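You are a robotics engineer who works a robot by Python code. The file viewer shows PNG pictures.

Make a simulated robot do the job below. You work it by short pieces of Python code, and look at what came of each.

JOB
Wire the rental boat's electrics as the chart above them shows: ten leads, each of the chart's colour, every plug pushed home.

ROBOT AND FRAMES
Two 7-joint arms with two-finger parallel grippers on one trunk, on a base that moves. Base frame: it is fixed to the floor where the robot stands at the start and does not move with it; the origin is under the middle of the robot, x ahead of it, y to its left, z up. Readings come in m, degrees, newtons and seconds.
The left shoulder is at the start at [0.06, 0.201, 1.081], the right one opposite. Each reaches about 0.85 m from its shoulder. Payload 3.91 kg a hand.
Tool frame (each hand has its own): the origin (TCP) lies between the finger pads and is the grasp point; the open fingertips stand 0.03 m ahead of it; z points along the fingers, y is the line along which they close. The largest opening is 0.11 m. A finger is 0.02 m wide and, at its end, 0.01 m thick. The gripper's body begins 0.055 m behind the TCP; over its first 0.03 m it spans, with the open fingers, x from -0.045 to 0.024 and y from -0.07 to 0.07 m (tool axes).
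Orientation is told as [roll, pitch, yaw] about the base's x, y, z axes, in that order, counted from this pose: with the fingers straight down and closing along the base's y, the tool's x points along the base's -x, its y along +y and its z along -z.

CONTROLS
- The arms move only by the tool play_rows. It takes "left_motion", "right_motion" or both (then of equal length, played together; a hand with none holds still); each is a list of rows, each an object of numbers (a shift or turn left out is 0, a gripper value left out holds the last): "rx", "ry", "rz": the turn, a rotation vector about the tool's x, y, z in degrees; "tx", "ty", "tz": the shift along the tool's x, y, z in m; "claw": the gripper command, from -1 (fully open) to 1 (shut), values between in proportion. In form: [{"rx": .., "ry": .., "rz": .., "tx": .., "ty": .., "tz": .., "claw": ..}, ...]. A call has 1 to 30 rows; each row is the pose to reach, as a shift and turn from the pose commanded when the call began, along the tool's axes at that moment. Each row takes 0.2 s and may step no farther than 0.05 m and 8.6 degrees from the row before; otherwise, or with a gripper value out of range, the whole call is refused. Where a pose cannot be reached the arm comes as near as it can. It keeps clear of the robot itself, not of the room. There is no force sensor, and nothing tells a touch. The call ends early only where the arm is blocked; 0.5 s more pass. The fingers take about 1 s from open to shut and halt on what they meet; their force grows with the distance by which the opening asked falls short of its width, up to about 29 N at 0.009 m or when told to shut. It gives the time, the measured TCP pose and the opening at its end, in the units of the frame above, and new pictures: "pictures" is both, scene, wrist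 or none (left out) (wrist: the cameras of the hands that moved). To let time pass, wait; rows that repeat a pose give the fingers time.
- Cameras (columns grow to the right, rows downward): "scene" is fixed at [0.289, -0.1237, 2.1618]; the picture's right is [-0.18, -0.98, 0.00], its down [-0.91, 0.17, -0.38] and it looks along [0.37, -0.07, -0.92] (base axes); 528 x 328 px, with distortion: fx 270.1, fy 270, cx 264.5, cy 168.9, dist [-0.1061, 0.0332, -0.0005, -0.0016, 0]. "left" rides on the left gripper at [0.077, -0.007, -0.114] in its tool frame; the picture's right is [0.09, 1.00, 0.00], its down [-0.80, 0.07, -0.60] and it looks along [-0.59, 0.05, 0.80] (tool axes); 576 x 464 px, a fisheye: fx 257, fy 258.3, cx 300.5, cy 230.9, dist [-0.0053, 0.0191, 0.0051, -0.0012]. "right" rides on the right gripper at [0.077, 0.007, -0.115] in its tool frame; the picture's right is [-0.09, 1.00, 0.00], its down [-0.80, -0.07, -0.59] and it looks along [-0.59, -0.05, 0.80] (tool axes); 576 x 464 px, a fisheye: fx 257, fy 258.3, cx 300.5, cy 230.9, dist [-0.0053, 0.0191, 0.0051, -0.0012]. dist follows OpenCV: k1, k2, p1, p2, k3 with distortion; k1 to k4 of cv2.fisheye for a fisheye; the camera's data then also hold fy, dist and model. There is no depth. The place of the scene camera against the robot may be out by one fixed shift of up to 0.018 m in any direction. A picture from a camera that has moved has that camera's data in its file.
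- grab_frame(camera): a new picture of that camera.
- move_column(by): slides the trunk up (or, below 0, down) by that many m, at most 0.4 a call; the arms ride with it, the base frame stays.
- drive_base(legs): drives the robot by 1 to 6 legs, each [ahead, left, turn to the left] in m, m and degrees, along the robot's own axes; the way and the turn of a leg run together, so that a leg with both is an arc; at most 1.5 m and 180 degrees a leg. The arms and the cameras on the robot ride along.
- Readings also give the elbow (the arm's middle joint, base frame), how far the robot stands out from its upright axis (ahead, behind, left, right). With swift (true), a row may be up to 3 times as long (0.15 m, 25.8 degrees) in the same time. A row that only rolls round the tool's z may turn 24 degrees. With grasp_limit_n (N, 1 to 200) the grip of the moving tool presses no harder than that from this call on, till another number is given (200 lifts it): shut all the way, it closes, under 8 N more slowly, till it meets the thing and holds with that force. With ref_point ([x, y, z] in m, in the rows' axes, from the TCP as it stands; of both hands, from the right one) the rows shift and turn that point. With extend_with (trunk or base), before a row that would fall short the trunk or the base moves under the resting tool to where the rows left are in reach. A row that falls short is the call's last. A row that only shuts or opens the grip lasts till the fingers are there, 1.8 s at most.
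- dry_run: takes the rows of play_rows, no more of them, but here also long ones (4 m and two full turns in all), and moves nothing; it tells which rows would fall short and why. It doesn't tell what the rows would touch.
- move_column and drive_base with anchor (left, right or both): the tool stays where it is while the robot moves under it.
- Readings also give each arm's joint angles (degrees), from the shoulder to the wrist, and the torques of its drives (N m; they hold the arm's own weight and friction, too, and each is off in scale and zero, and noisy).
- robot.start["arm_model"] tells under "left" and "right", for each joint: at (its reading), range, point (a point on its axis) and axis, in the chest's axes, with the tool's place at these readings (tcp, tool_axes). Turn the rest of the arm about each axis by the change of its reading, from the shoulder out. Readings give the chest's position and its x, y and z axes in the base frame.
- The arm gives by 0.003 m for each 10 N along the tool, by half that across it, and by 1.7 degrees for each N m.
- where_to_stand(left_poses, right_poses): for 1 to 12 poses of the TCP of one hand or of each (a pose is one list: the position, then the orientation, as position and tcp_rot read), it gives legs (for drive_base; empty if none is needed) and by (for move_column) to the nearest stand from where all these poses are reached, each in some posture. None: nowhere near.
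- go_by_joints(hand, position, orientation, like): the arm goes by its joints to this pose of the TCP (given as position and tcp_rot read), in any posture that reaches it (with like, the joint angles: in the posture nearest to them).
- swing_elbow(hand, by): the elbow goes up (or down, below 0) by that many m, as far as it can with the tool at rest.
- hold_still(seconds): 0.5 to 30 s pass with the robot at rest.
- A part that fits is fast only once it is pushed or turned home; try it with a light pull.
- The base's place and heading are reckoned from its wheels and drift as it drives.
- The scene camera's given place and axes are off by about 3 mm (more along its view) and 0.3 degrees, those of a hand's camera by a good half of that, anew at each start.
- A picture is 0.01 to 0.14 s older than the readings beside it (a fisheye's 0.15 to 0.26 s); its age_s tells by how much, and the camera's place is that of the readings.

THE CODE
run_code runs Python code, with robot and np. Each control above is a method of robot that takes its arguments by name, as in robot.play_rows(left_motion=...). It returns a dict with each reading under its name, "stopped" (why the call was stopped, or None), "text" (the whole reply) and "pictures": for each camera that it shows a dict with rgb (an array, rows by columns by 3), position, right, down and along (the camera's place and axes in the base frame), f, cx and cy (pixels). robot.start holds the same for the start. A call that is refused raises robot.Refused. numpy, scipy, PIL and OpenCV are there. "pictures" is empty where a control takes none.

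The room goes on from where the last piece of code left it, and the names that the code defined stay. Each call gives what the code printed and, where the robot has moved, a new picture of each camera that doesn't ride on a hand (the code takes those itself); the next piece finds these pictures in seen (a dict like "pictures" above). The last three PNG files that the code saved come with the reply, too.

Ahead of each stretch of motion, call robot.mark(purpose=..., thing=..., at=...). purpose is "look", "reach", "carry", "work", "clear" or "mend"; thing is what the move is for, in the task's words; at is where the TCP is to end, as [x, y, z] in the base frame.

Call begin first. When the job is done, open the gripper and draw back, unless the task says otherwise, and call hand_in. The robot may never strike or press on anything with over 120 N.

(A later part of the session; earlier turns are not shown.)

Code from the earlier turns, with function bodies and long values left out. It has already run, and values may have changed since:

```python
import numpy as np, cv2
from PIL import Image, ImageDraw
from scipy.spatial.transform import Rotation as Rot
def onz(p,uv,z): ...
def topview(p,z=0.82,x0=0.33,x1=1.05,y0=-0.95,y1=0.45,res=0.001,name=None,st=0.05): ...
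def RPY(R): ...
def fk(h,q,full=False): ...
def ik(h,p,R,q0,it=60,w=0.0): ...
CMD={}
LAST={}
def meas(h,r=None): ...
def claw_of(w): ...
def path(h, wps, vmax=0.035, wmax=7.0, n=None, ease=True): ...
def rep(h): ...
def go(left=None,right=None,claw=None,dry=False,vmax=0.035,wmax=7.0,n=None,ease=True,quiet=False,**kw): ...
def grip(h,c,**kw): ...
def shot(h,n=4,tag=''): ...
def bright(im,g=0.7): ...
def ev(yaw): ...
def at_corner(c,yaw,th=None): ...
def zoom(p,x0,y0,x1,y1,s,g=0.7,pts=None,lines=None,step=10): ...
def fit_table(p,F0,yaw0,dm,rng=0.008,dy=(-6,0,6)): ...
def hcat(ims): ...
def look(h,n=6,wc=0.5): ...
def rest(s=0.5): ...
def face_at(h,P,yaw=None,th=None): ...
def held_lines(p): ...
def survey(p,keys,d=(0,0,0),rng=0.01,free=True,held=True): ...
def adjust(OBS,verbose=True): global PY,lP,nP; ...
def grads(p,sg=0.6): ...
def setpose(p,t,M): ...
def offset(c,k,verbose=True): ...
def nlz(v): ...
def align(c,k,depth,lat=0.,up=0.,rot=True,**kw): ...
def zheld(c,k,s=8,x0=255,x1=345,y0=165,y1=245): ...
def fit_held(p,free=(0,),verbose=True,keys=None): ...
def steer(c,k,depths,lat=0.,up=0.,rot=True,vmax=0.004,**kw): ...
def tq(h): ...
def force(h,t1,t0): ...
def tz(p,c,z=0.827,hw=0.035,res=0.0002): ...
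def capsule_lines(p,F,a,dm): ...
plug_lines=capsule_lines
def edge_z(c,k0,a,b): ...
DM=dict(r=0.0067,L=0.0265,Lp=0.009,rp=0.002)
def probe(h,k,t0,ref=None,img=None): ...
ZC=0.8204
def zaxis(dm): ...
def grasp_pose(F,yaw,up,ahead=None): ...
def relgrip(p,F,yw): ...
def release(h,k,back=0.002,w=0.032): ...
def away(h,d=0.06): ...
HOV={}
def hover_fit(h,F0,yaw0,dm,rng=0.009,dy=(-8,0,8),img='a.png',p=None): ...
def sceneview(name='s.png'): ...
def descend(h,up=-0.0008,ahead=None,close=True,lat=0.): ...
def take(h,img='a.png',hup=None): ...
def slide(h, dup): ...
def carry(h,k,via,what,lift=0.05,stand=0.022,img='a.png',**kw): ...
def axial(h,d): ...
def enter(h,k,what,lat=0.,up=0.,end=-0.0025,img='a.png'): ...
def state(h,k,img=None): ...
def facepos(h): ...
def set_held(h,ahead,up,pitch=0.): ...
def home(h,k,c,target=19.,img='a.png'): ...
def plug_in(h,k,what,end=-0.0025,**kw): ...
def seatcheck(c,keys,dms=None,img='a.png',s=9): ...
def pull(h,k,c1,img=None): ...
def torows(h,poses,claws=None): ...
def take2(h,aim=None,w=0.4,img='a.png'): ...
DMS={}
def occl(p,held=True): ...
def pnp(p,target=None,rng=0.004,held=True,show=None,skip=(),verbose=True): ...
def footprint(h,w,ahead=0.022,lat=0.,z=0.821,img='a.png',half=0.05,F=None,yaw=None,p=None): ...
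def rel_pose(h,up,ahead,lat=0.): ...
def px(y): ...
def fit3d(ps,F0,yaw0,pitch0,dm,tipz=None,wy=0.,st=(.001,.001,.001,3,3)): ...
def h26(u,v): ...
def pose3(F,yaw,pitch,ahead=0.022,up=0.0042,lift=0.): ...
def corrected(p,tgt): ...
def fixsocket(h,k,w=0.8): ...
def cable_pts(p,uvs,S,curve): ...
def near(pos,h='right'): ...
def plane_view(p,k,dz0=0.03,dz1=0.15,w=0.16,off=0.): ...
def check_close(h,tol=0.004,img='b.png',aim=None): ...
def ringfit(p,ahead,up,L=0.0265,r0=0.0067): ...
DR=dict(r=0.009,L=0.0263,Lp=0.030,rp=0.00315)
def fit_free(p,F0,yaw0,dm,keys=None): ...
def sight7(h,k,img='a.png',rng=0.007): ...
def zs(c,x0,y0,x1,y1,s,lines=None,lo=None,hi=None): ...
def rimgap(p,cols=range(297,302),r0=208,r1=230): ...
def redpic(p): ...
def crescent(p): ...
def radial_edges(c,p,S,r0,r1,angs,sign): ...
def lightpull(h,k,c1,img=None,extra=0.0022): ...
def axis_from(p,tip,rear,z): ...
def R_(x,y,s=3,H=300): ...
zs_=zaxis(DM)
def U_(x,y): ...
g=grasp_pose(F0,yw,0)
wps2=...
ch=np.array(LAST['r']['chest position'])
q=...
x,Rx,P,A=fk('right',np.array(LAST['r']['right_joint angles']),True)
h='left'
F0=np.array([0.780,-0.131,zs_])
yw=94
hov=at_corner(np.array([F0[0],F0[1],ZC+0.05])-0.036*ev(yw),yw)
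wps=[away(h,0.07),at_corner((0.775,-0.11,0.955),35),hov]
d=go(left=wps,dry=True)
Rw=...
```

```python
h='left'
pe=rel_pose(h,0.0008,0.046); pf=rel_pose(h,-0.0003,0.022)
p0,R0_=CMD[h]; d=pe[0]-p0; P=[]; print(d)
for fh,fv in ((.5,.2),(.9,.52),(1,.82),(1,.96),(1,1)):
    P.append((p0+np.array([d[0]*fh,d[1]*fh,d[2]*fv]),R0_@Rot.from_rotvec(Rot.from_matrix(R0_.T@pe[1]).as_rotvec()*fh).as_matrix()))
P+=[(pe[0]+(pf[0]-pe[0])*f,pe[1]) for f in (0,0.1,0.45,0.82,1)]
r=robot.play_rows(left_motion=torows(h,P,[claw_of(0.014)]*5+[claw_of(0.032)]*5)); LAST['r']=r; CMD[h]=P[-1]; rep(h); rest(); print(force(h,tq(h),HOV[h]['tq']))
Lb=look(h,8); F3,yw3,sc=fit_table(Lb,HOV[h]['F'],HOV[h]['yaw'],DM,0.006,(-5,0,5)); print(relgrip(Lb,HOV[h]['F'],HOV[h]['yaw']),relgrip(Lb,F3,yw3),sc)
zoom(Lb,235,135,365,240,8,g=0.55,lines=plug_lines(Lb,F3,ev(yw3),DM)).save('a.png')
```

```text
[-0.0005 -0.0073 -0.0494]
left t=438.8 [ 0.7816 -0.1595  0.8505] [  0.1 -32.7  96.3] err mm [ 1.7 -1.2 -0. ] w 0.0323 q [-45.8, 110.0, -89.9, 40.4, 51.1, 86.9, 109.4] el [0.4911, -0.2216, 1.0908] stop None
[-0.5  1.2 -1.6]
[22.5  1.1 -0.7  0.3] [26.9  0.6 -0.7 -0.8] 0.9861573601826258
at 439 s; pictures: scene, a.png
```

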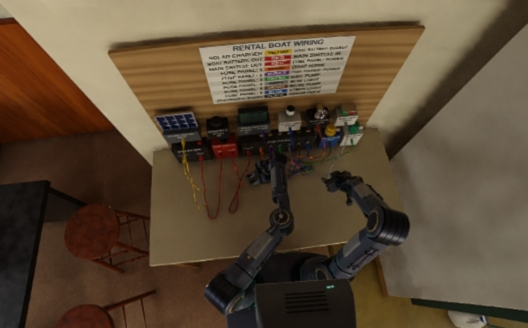

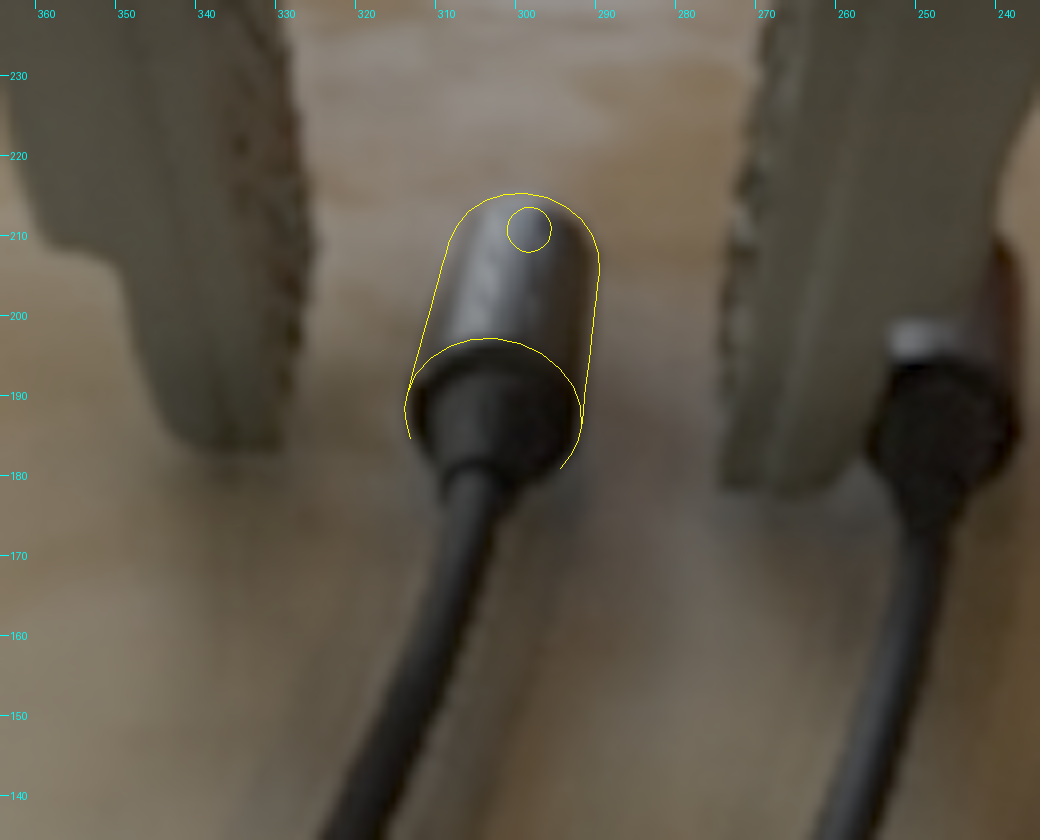

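```python
HOV[h].update(p=Lb,F=F3,yaw=96.3)
pf=rel_pose(h,-0.0007,0.0225); print((pf[0]-CMD[h][0])*1e3)
r=robot.play_rows(left_motion=torows(h,[pf],[claw_of(0.026)])); LAST['r']=r; CMD[h]=pf
grip(h,1.0); rest(); print(force(h,tq(h),HOV[h]['tq']))
p=take2(h,0.022); fit_held(p,(0,1)); fit_held(p,(1,2,3)); zoom(p,255,150,345,235,8,g=0.55,lines=held_lines(p)).save('a.png'); Lg=p
Rw=look('right',12); zoom(Rw,255,110,495,230,7,g=0.65,step=20).save('b.png')
```

```text
[-0.8646  4.3307  0.0096]
left t=440.6 [ 0.7811 -0.1551  0.851 ] [ -0.1 -32.8  96.7] err mm [ 2.1 -1.2  0.5] w 0.0122 q [-46.4, 110.0, -89.7, 42.4, 51.1, 85.9, 108.7] el [0.4888, -0.2242, 1.0921] stop None
[ 0.1  0.5 -2.5]
held: face from corner [24.3  0.   4.2] corner z 0.8197 sc 0.44
held [23.7  0.   4.5]
held fit (0, 1) [0.8 0.9] sc 0.52 (from 0.44)
held fit (1, 2, 3) [ 0.68 -0.07 -0.62] sc 0.52 (from 0.44)
at 441 s; pictures: scene, a.png, b.png
```

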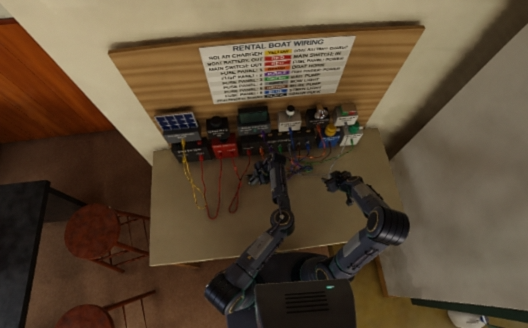

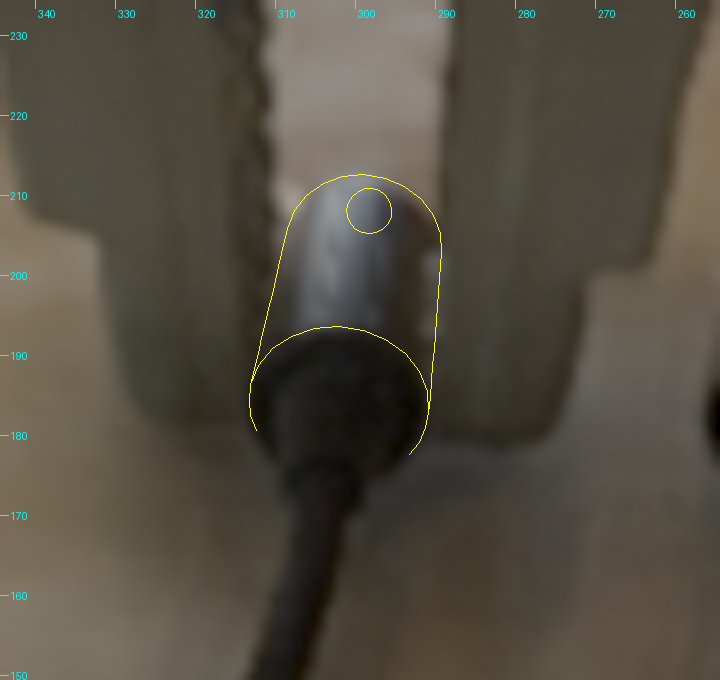

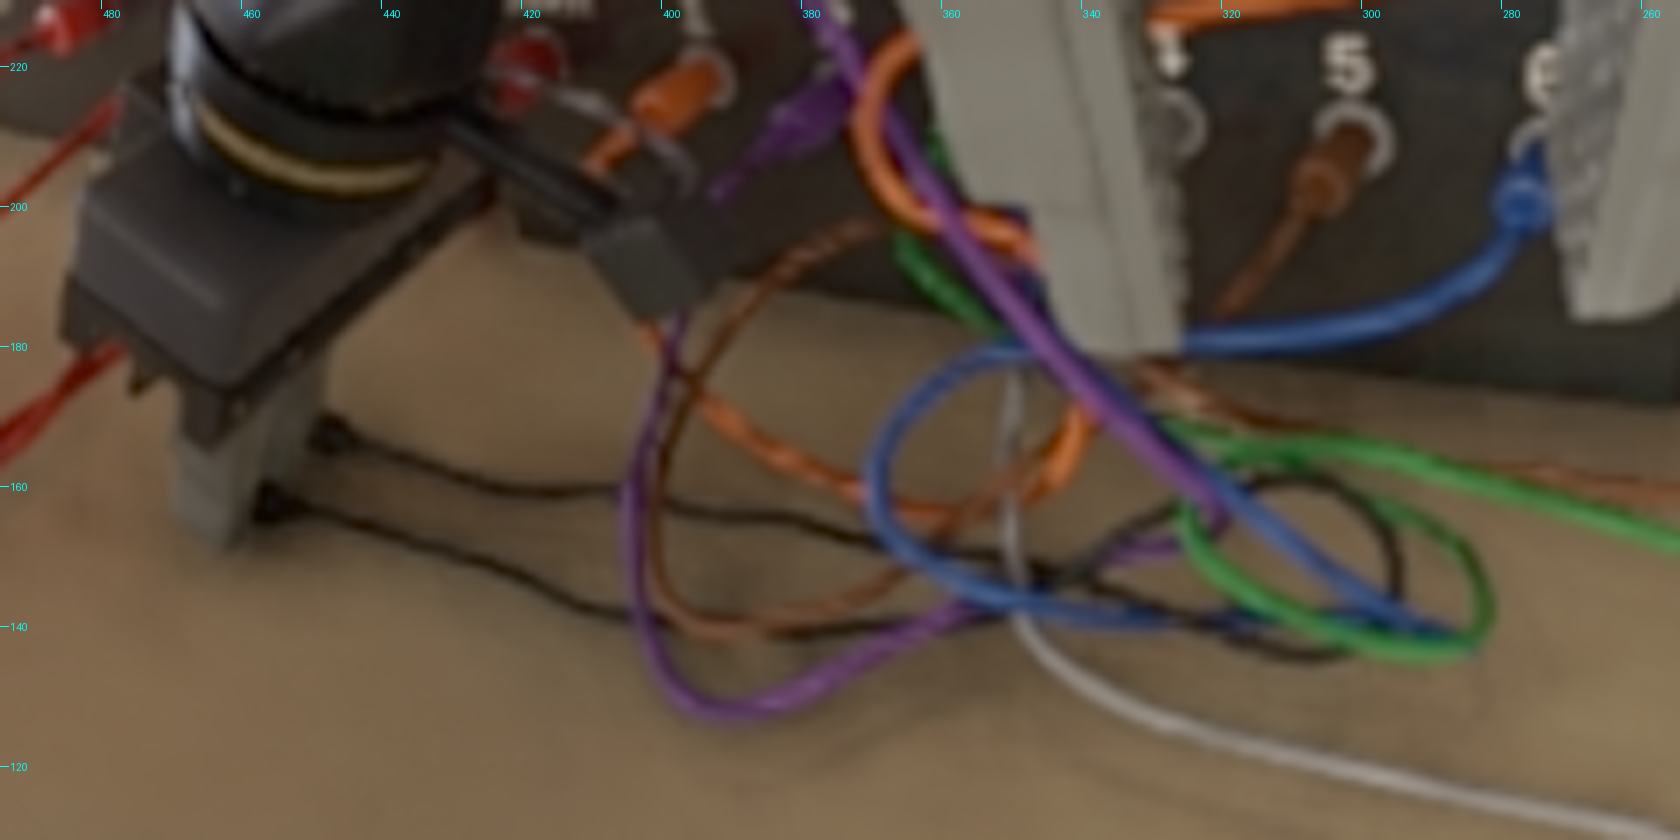

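```python
def watch(tag=''):
    Rw=look('right',6); ps=shot('scene',5)
    zoom(Rw,240,105,560,255,5,g=0.65,step=20).save('b.png'); bright(topview(ps,z=0.825,x0=0.55,x1=0.98,y0=-0.62,y1=0.42,res=0.0007),0.75).save('s.png')
    p=look('left',4); hcat([zoom(p,255,150,345,235,5,g=0.55,lines=held_lines(p)),bright(Image.fromarray(p['rgb'][::-1,::-1])).resize((528,425))]).save('a.png'); return Rw
h='left'; p0,R0_=CMD[h]
e=face_at(h,(0.745,0.03,0.895),100)
robot.mark(purpose='work',thing='black lead, drawing it out of the bunch',at=e[0].tolist())
go(left=[face_at(h,(0.772,-0.10,0.865),97),e],vmax=0.025); rest(); W1=watch()
```

```text
left t=443.3 [ 0.7537 -0.0039  0.9198] [ -0.1 -33.1 100.1] err mm [ 3.2 -2.7 -1.3] w 0.0122 q [-49.5, 100.0, -89.3, 73.8, 47.2, 73.6, 86.1] el [0.4869, -0.2291, 1.1513] stop None
at 444 s; pictures: scene, b.png, s.png, a.png
```

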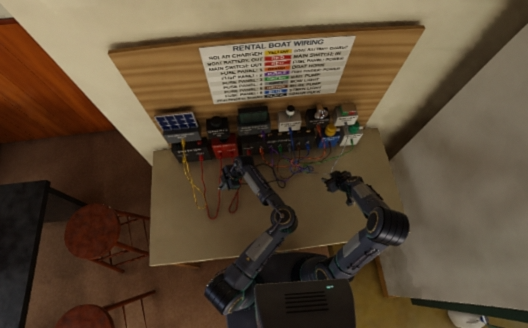

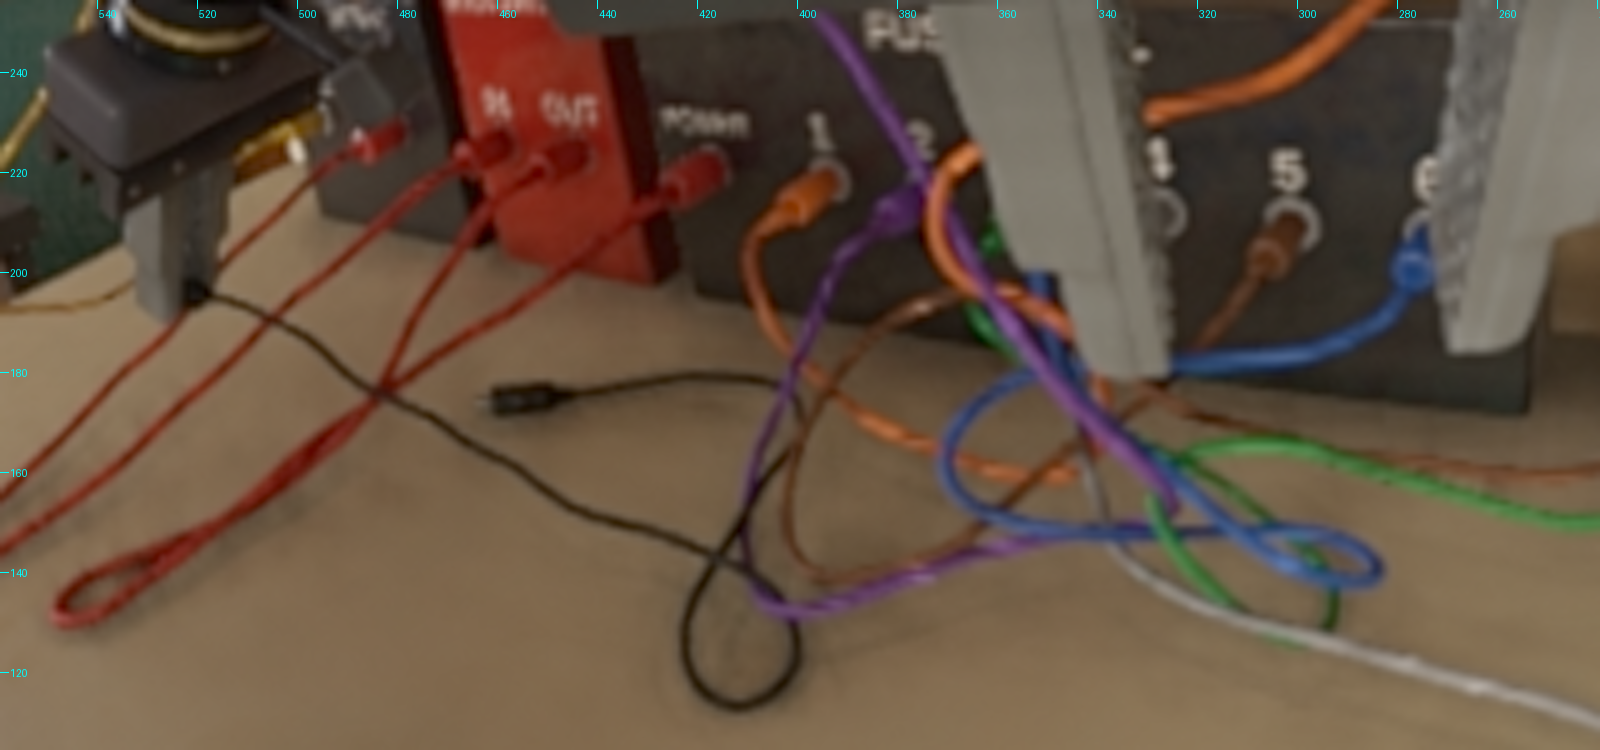

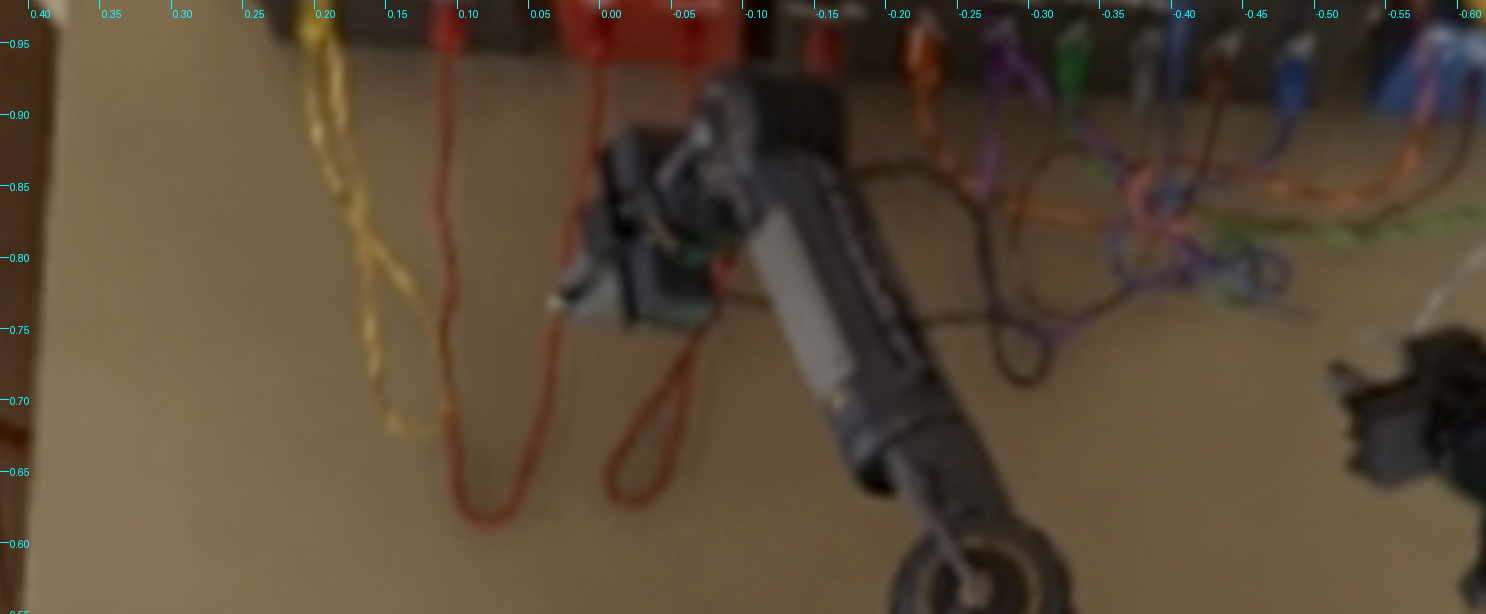

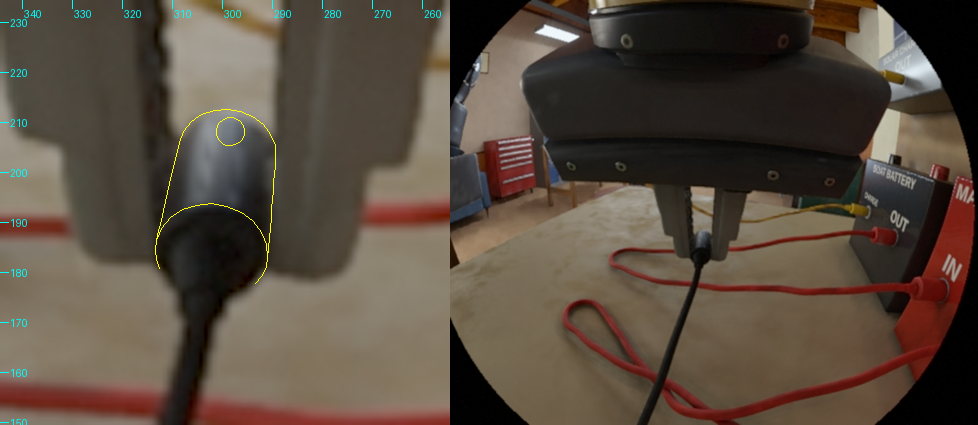

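```python
Rw=look('right',14); zoom(Rw,375,105,470,190,10,g=0.6,step=10).save('b.png')
for nme,uv in dict(face=(460.5,174.3),rear=(449,175),c1=(435,176.5),c2=(420,179.3),c3=(403,177.5),c4=(401,167),c5=(413,145),U=(412,113)).items(): print(nme,onz(Rw,np.array(uv,float),zs_ if nme in('face','rear') else 0.821).round(3))
```

```text
face [ 0.825 -0.094  0.825]
rear [ 0.836 -0.12   0.825]
c1 [ 0.856 -0.142  0.821]
c2 [ 0.875 -0.169  0.821]
c3 [ 0.88  -0.21   0.821]
c4 [ 0.849 -0.236  0.821]
c5 [ 0.786 -0.253  0.821]
U [ 0.723 -0.298  0.821]
at 444 s; pictures: b.png
```

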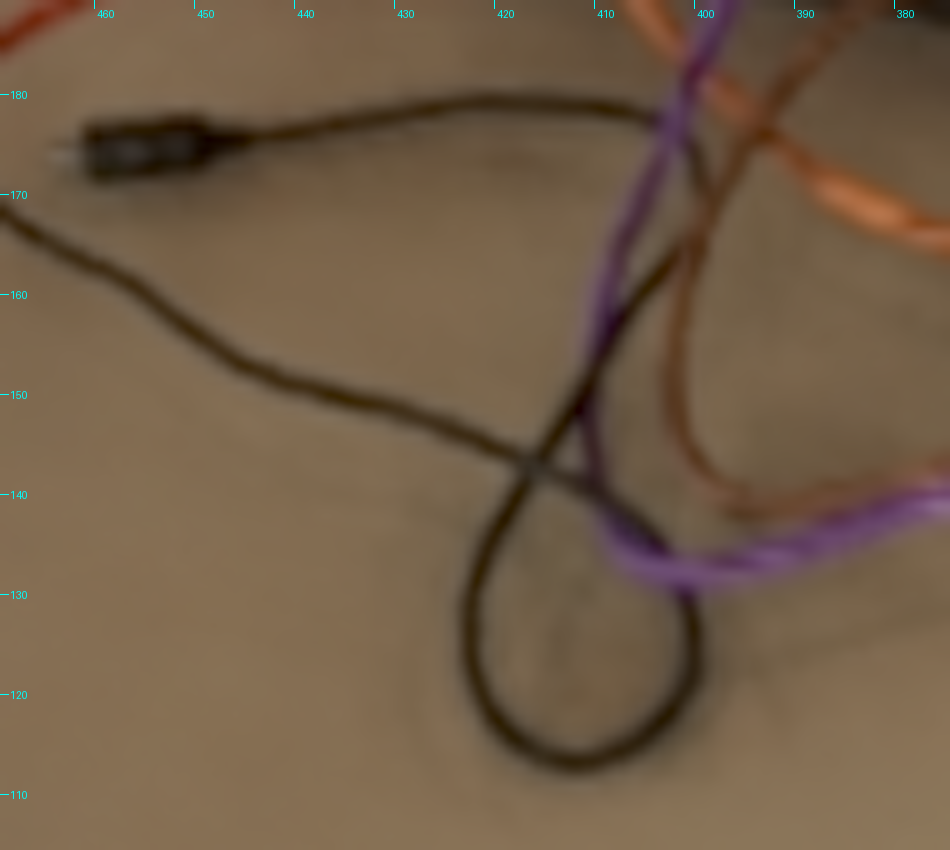

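```python
e=face_at(h,(0.70,0.175,0.915),103)
robot.mark(purpose='work',thing='black lead, drawing it out of the bunch',at=e[0].tolist())
go(left=[e],vmax=0.018); rest(); W2=watch()
```

```text
left t=446.8 [0.7062 0.1424 0.9398] [ -0.2 -33.1 103.3] err mm [-0.9 -1.8 -1.3] w 0.0122 q [-41.6, 93.5, -91.7, 89.9, 48.9, 60.8, 67.9] el [0.5197, -0.1916, 1.1771] stop None
at 447 s; pictures: scene, b.png, s.png, a.png
```

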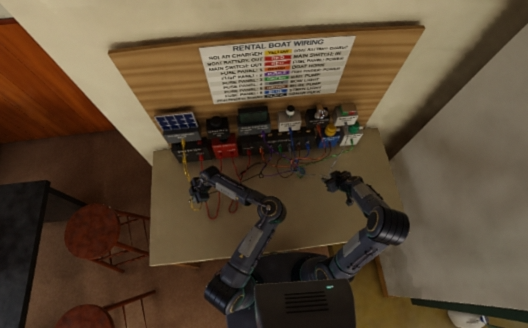

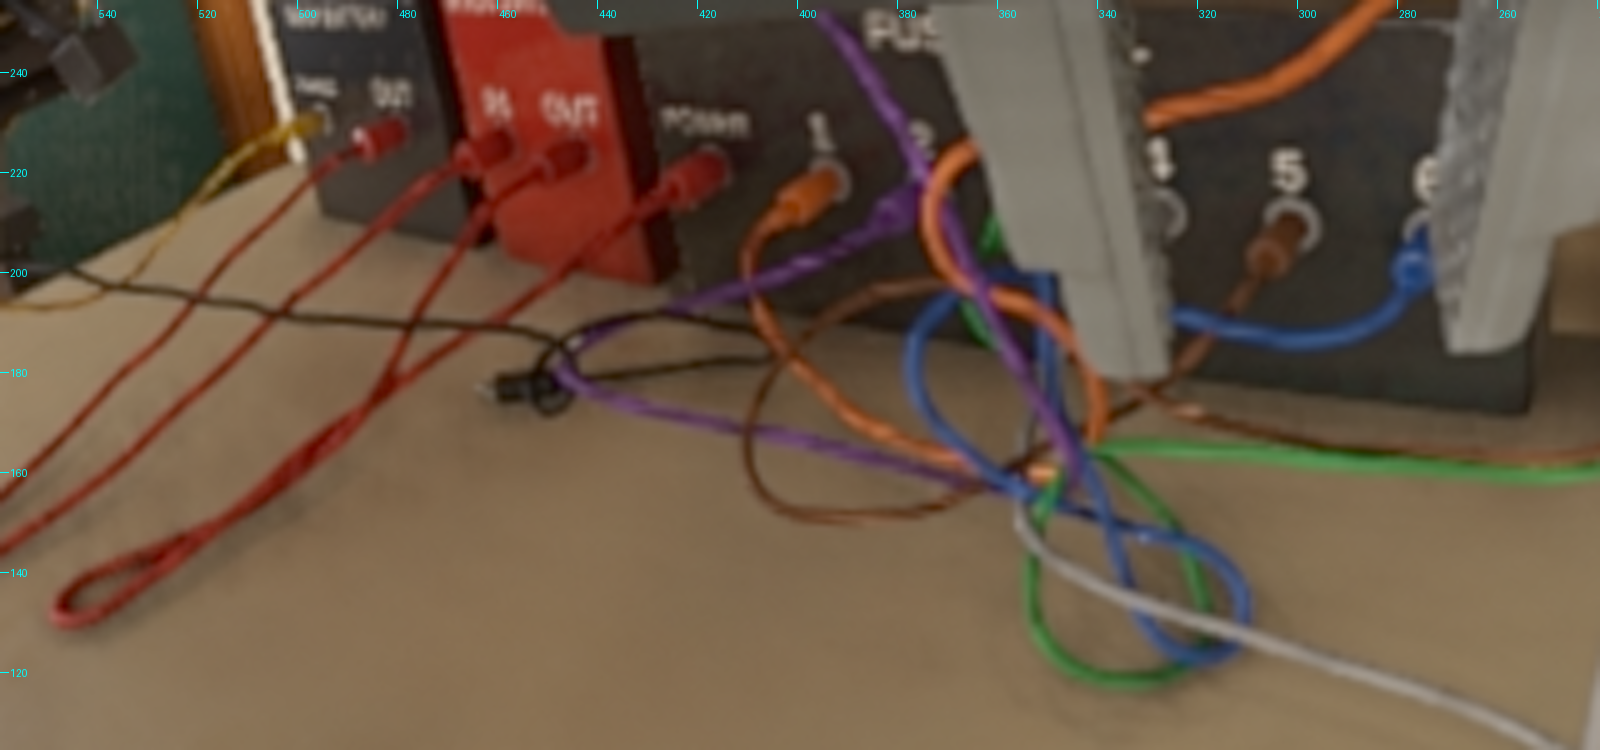

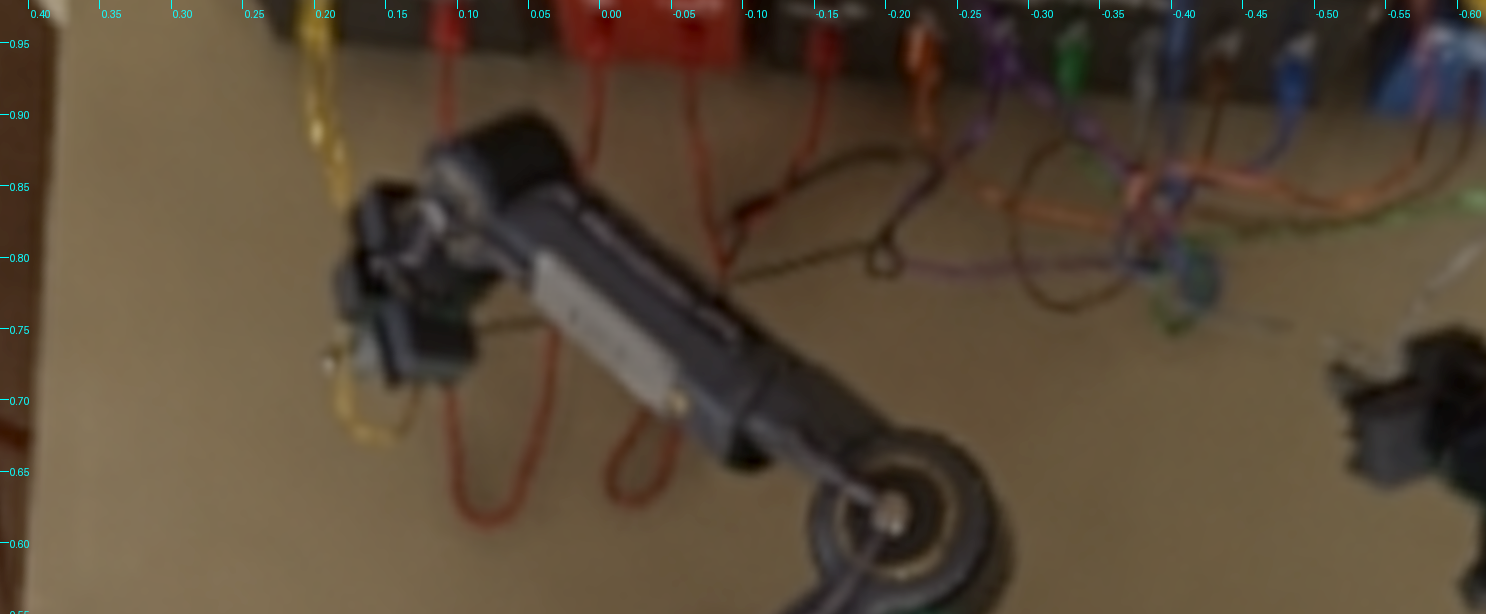

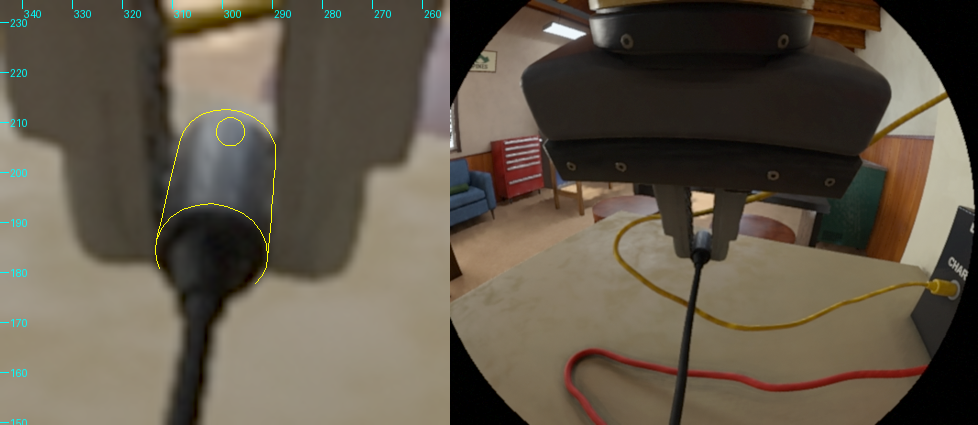

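```python
def Mz(h='left'):
    q=np.array(LAST['r'][h+'_joint angles']); x,R,P,A=fk(h,q,True); return np.linalg.solve(A[:3],tq(h)[:3]), x-P[1]
def tension(hook=np.array([0.80,-0.20,0.87])):
    M,r=Mz(); u=meas('left')[0]-hook; u/=np.linalg.norm(u); return round(M[2]/np.cross(r,u)[2],1),M.round(2),tq('left')
print(tension())
e=face_at(h,(0.64,0.21,0.915),108)
go(left=[e],vmax=0.012); print(tension()); rest(); print(tension()); W3=watch()
```

```text
(np.float64(3.2), array([ -5.89, -17.09,   1.4 ]), array([ -4.54, -16.27,  -6.84,  -0.53,  -0.68,  -0.27,   0.14]))
left t=449.4 [0.6544 0.1772 0.9426] [ -0.6 -32.9 108. ] err mm [ 4.6 -2.7  1.5] w 0.0122 q [-41.8, 91.0, -91.9, 100.8, 50.5, 55.8, 62.8] el [0.5222, -0.1872, 1.1894] stop None
(np.float64(7.6), array([ -4.73, -13.77,   3.06]), array([ -1.85, -13.58,  -5.83,   3.21,  -1.37,   0.65,   0.14]))
(np.float64(7.2), array([ -4.95, -13.81,   2.91]), array([ -2.  , -13.71,  -5.66,   3.05,  -1.41,   0.84,   0.17]))
at 454 s; pictures: scene, b.png, s.png, a.png
```

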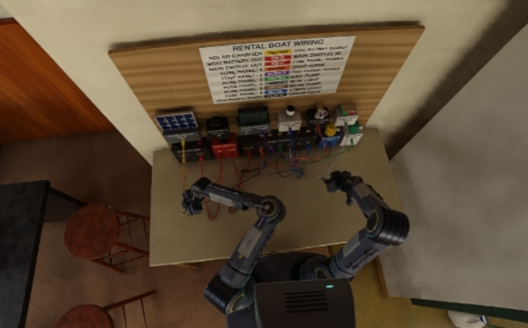

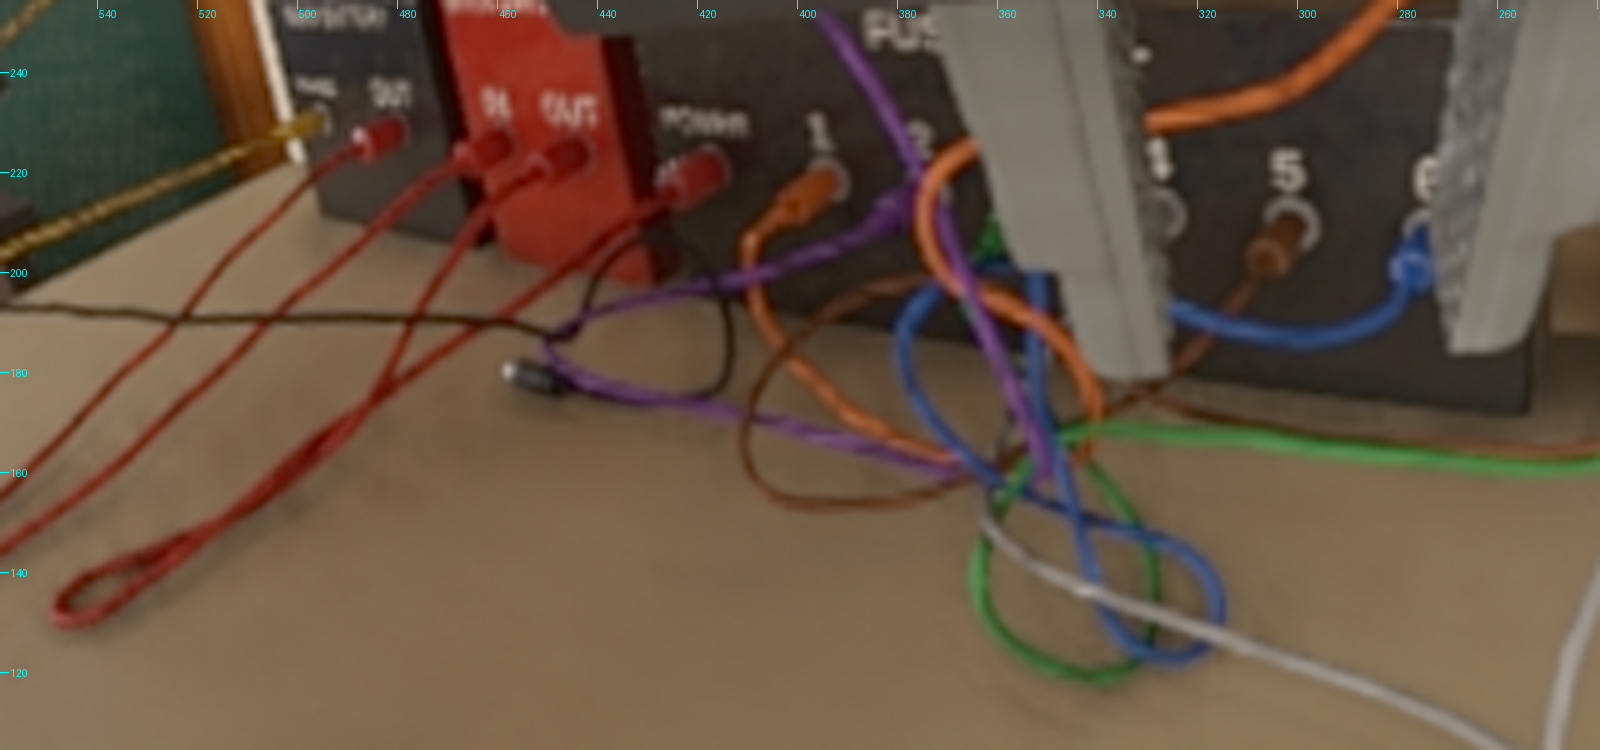

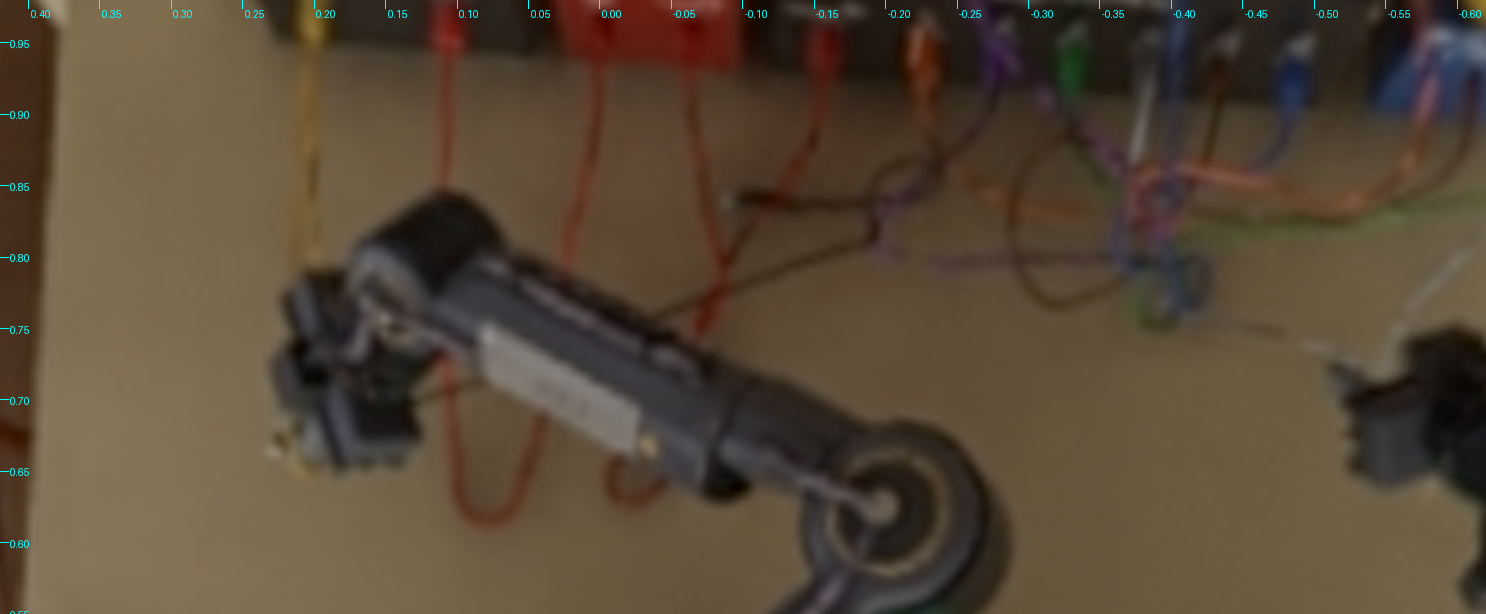

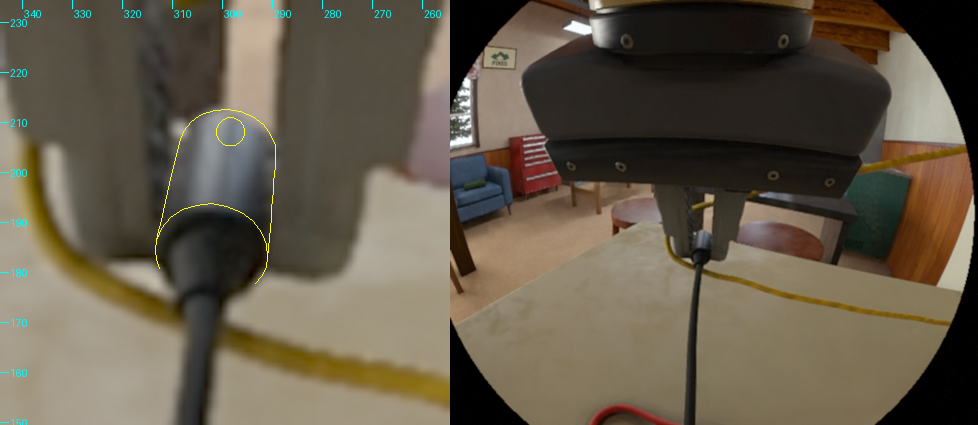

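```python
e=face_at(h,(0.685,0.105,0.915),108)
robot.mark(purpose='mend',thing='yellow lead caught on the fingertips',at=e[0].tolist())
go(left=[face_at(h,(0.68,0.185,0.915),108),e],vmax=0.018); rest(); print(tension()); W4=watch()
p=look('left',8); c=pnp(p,None,rng=0.006); seatcheck(c,['batL','solar'],None,'c.png'); bright(Image.fromarray(p['rgb'][::-1,::-1])).resize((1152,928),Image.LANCZOS).save('a.png')
```

```text
left t=456.3 [0.6955 0.0724 0.9419] [ -0.3 -32.9 108.3] err mm [ 0.7 -2.5  0.8] w 0.0122 q [-49.6, 96.1, -91.1, 89.7, 47.6, 68.8, 79.1] el [0.4882, -0.222, 1.1739] stop None
(np.float64(2.4), array([ -8.69, -16.31,   0.96]), array([ -4.69, -16.76,  -6.75,  -0.62,  -0.58,  -0.15,   0.04]))
pnp d [-2.7 -1.5 -0.5] [0. 0. 0.] sd [1.5 1.5 1.5] 
batL face at -3.2 mm, sc 1.16
solar face at 1.6 mm, sc 0.00
at 457 s; pictures: scene, s.png, c.png, a.png
```

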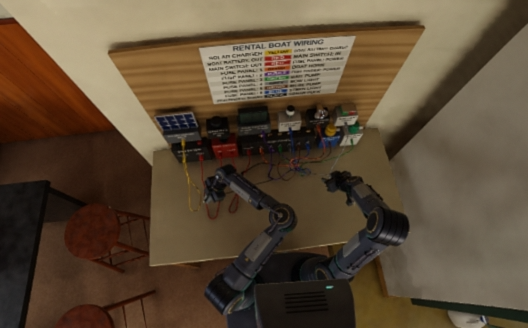

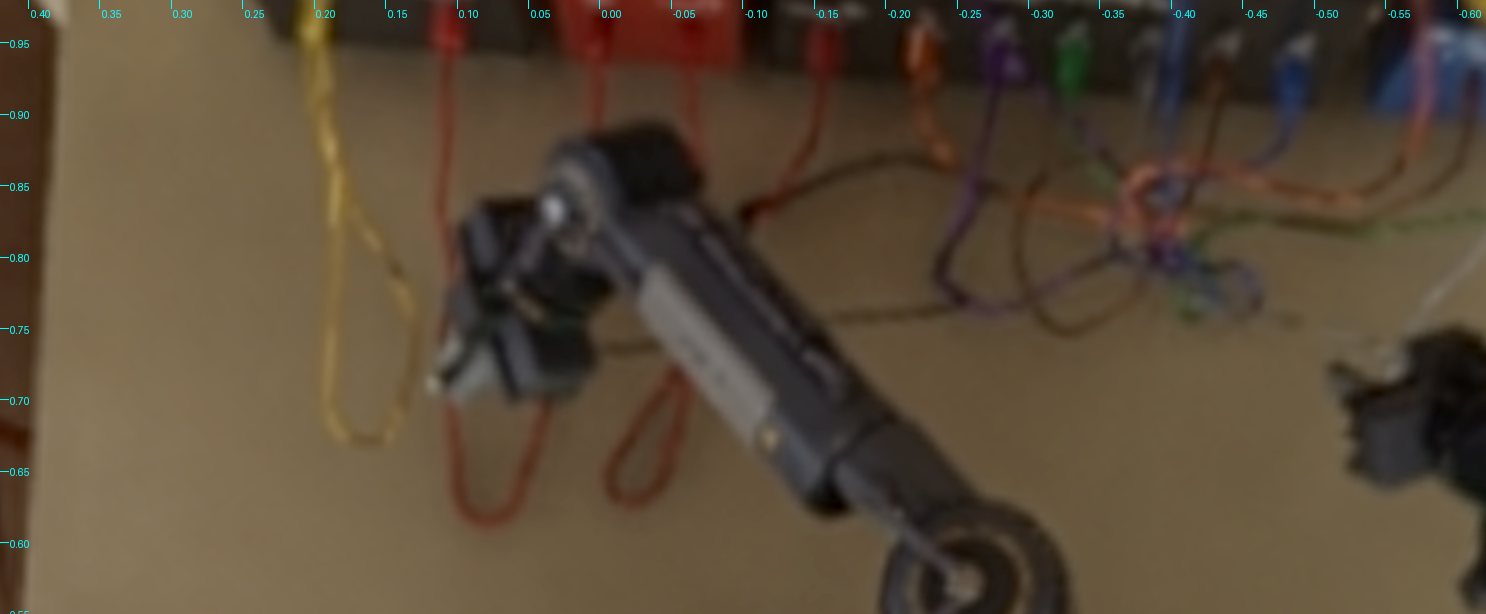

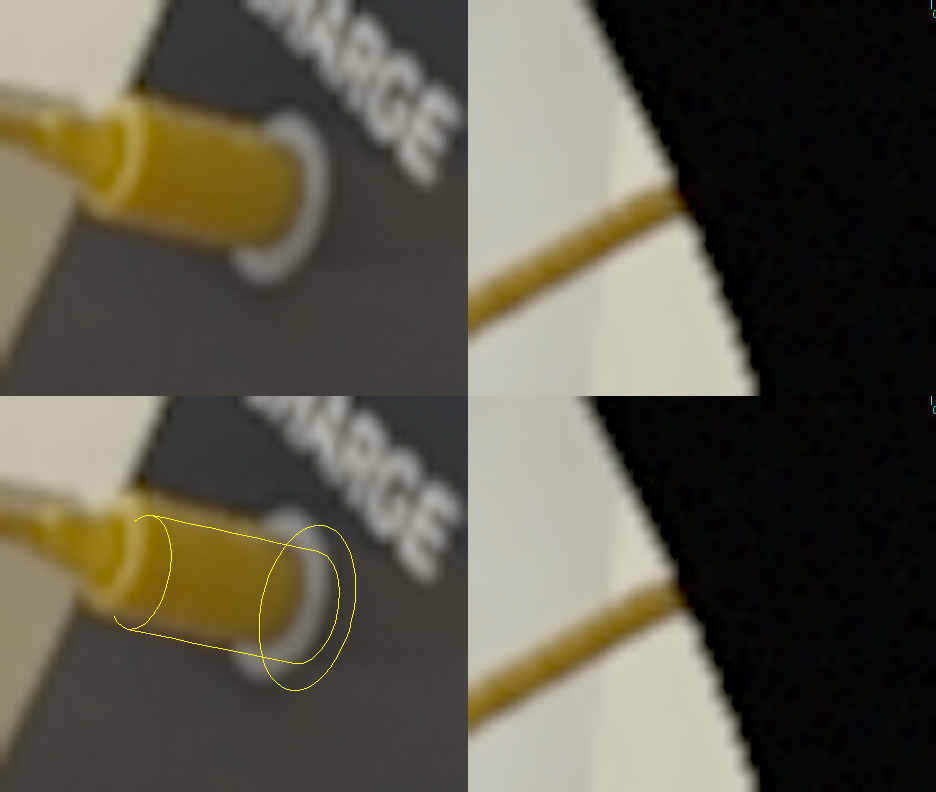

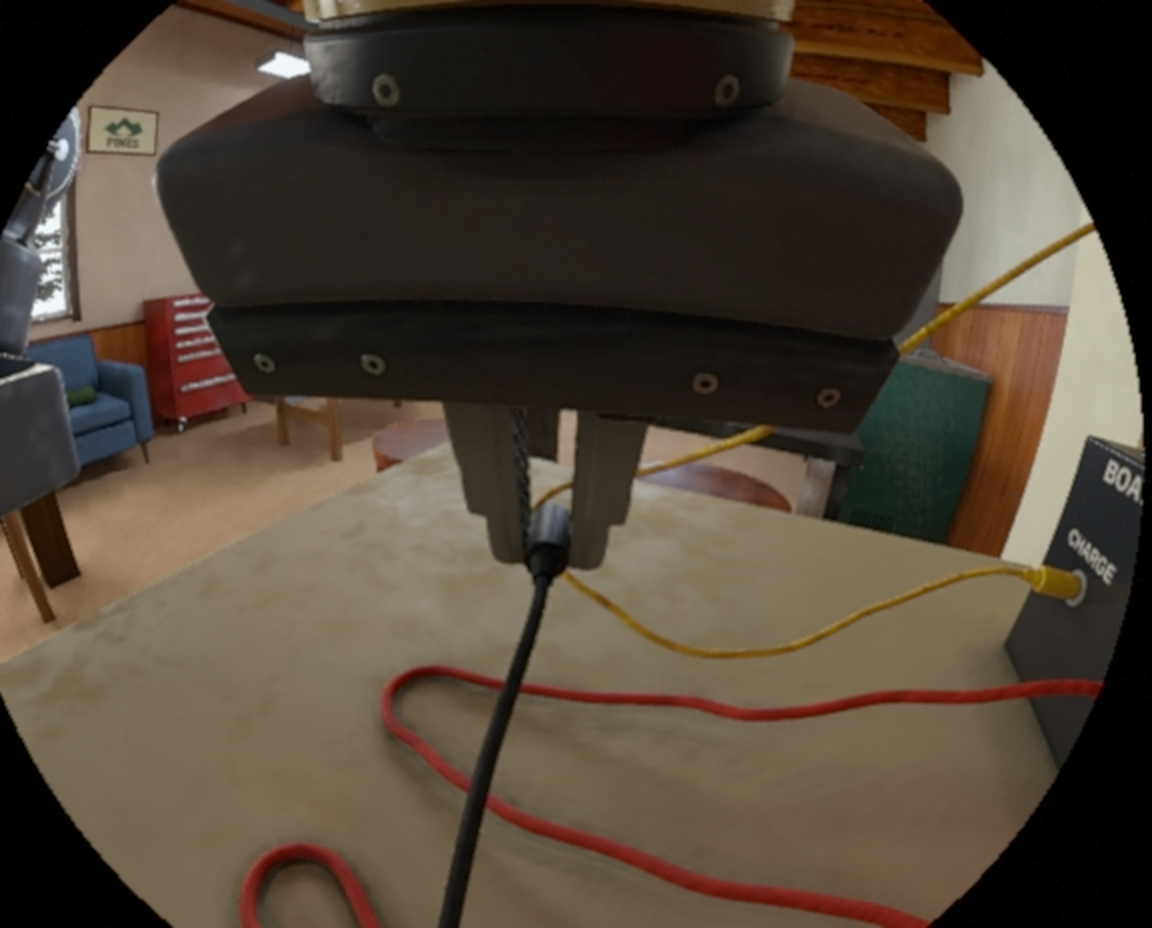

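```python
e=face_at(h,(0.535,0.25,0.915),120)
wps=[face_at(h,(0.58,0.10,0.915),118),e]
d=go(left=wps+[face_at(h,(0.42,0.46,0.915),120)],dry=True)
d=go(left=wps,dry=True)
if 'every row is in reach' in d['text']:
    robot.mark(purpose='work',thing='black lead, drawing it out of the bunch',at=e[0].tolist())
    go(left=wps,vmax=0.02); print(tension()); rest(); print(tension()); W5=watch()
```

```text
16 rows: every row is in reach
9 rows: every row is in reach
left t=460.8 [0.5508 0.22   0.9419] [ -0.6 -32.9 120.6] err mm [-0.  -2.6  0.8] w 0.0122 q [-38.7, 88.1, -93.0, 115.5, 53.8, 51.0, 58.1] el [0.5321, -0.1641, 1.2065] stop None
(np.float64(4.3), array([ -2.98, -14.71,   1.45]), array([ -3.68, -13.03,  -6.5 ,   0.01,  -0.72,  -0.61,   0.06]))
(np.float64(4.1), array([ -2.88, -14.33,   1.36]), array([ -3.64, -12.67,  -6.33,  -0.05,  -0.66,  -0.43,   0.13]))
at 465 s; pictures: scene, b.png, s.png, a.png
```

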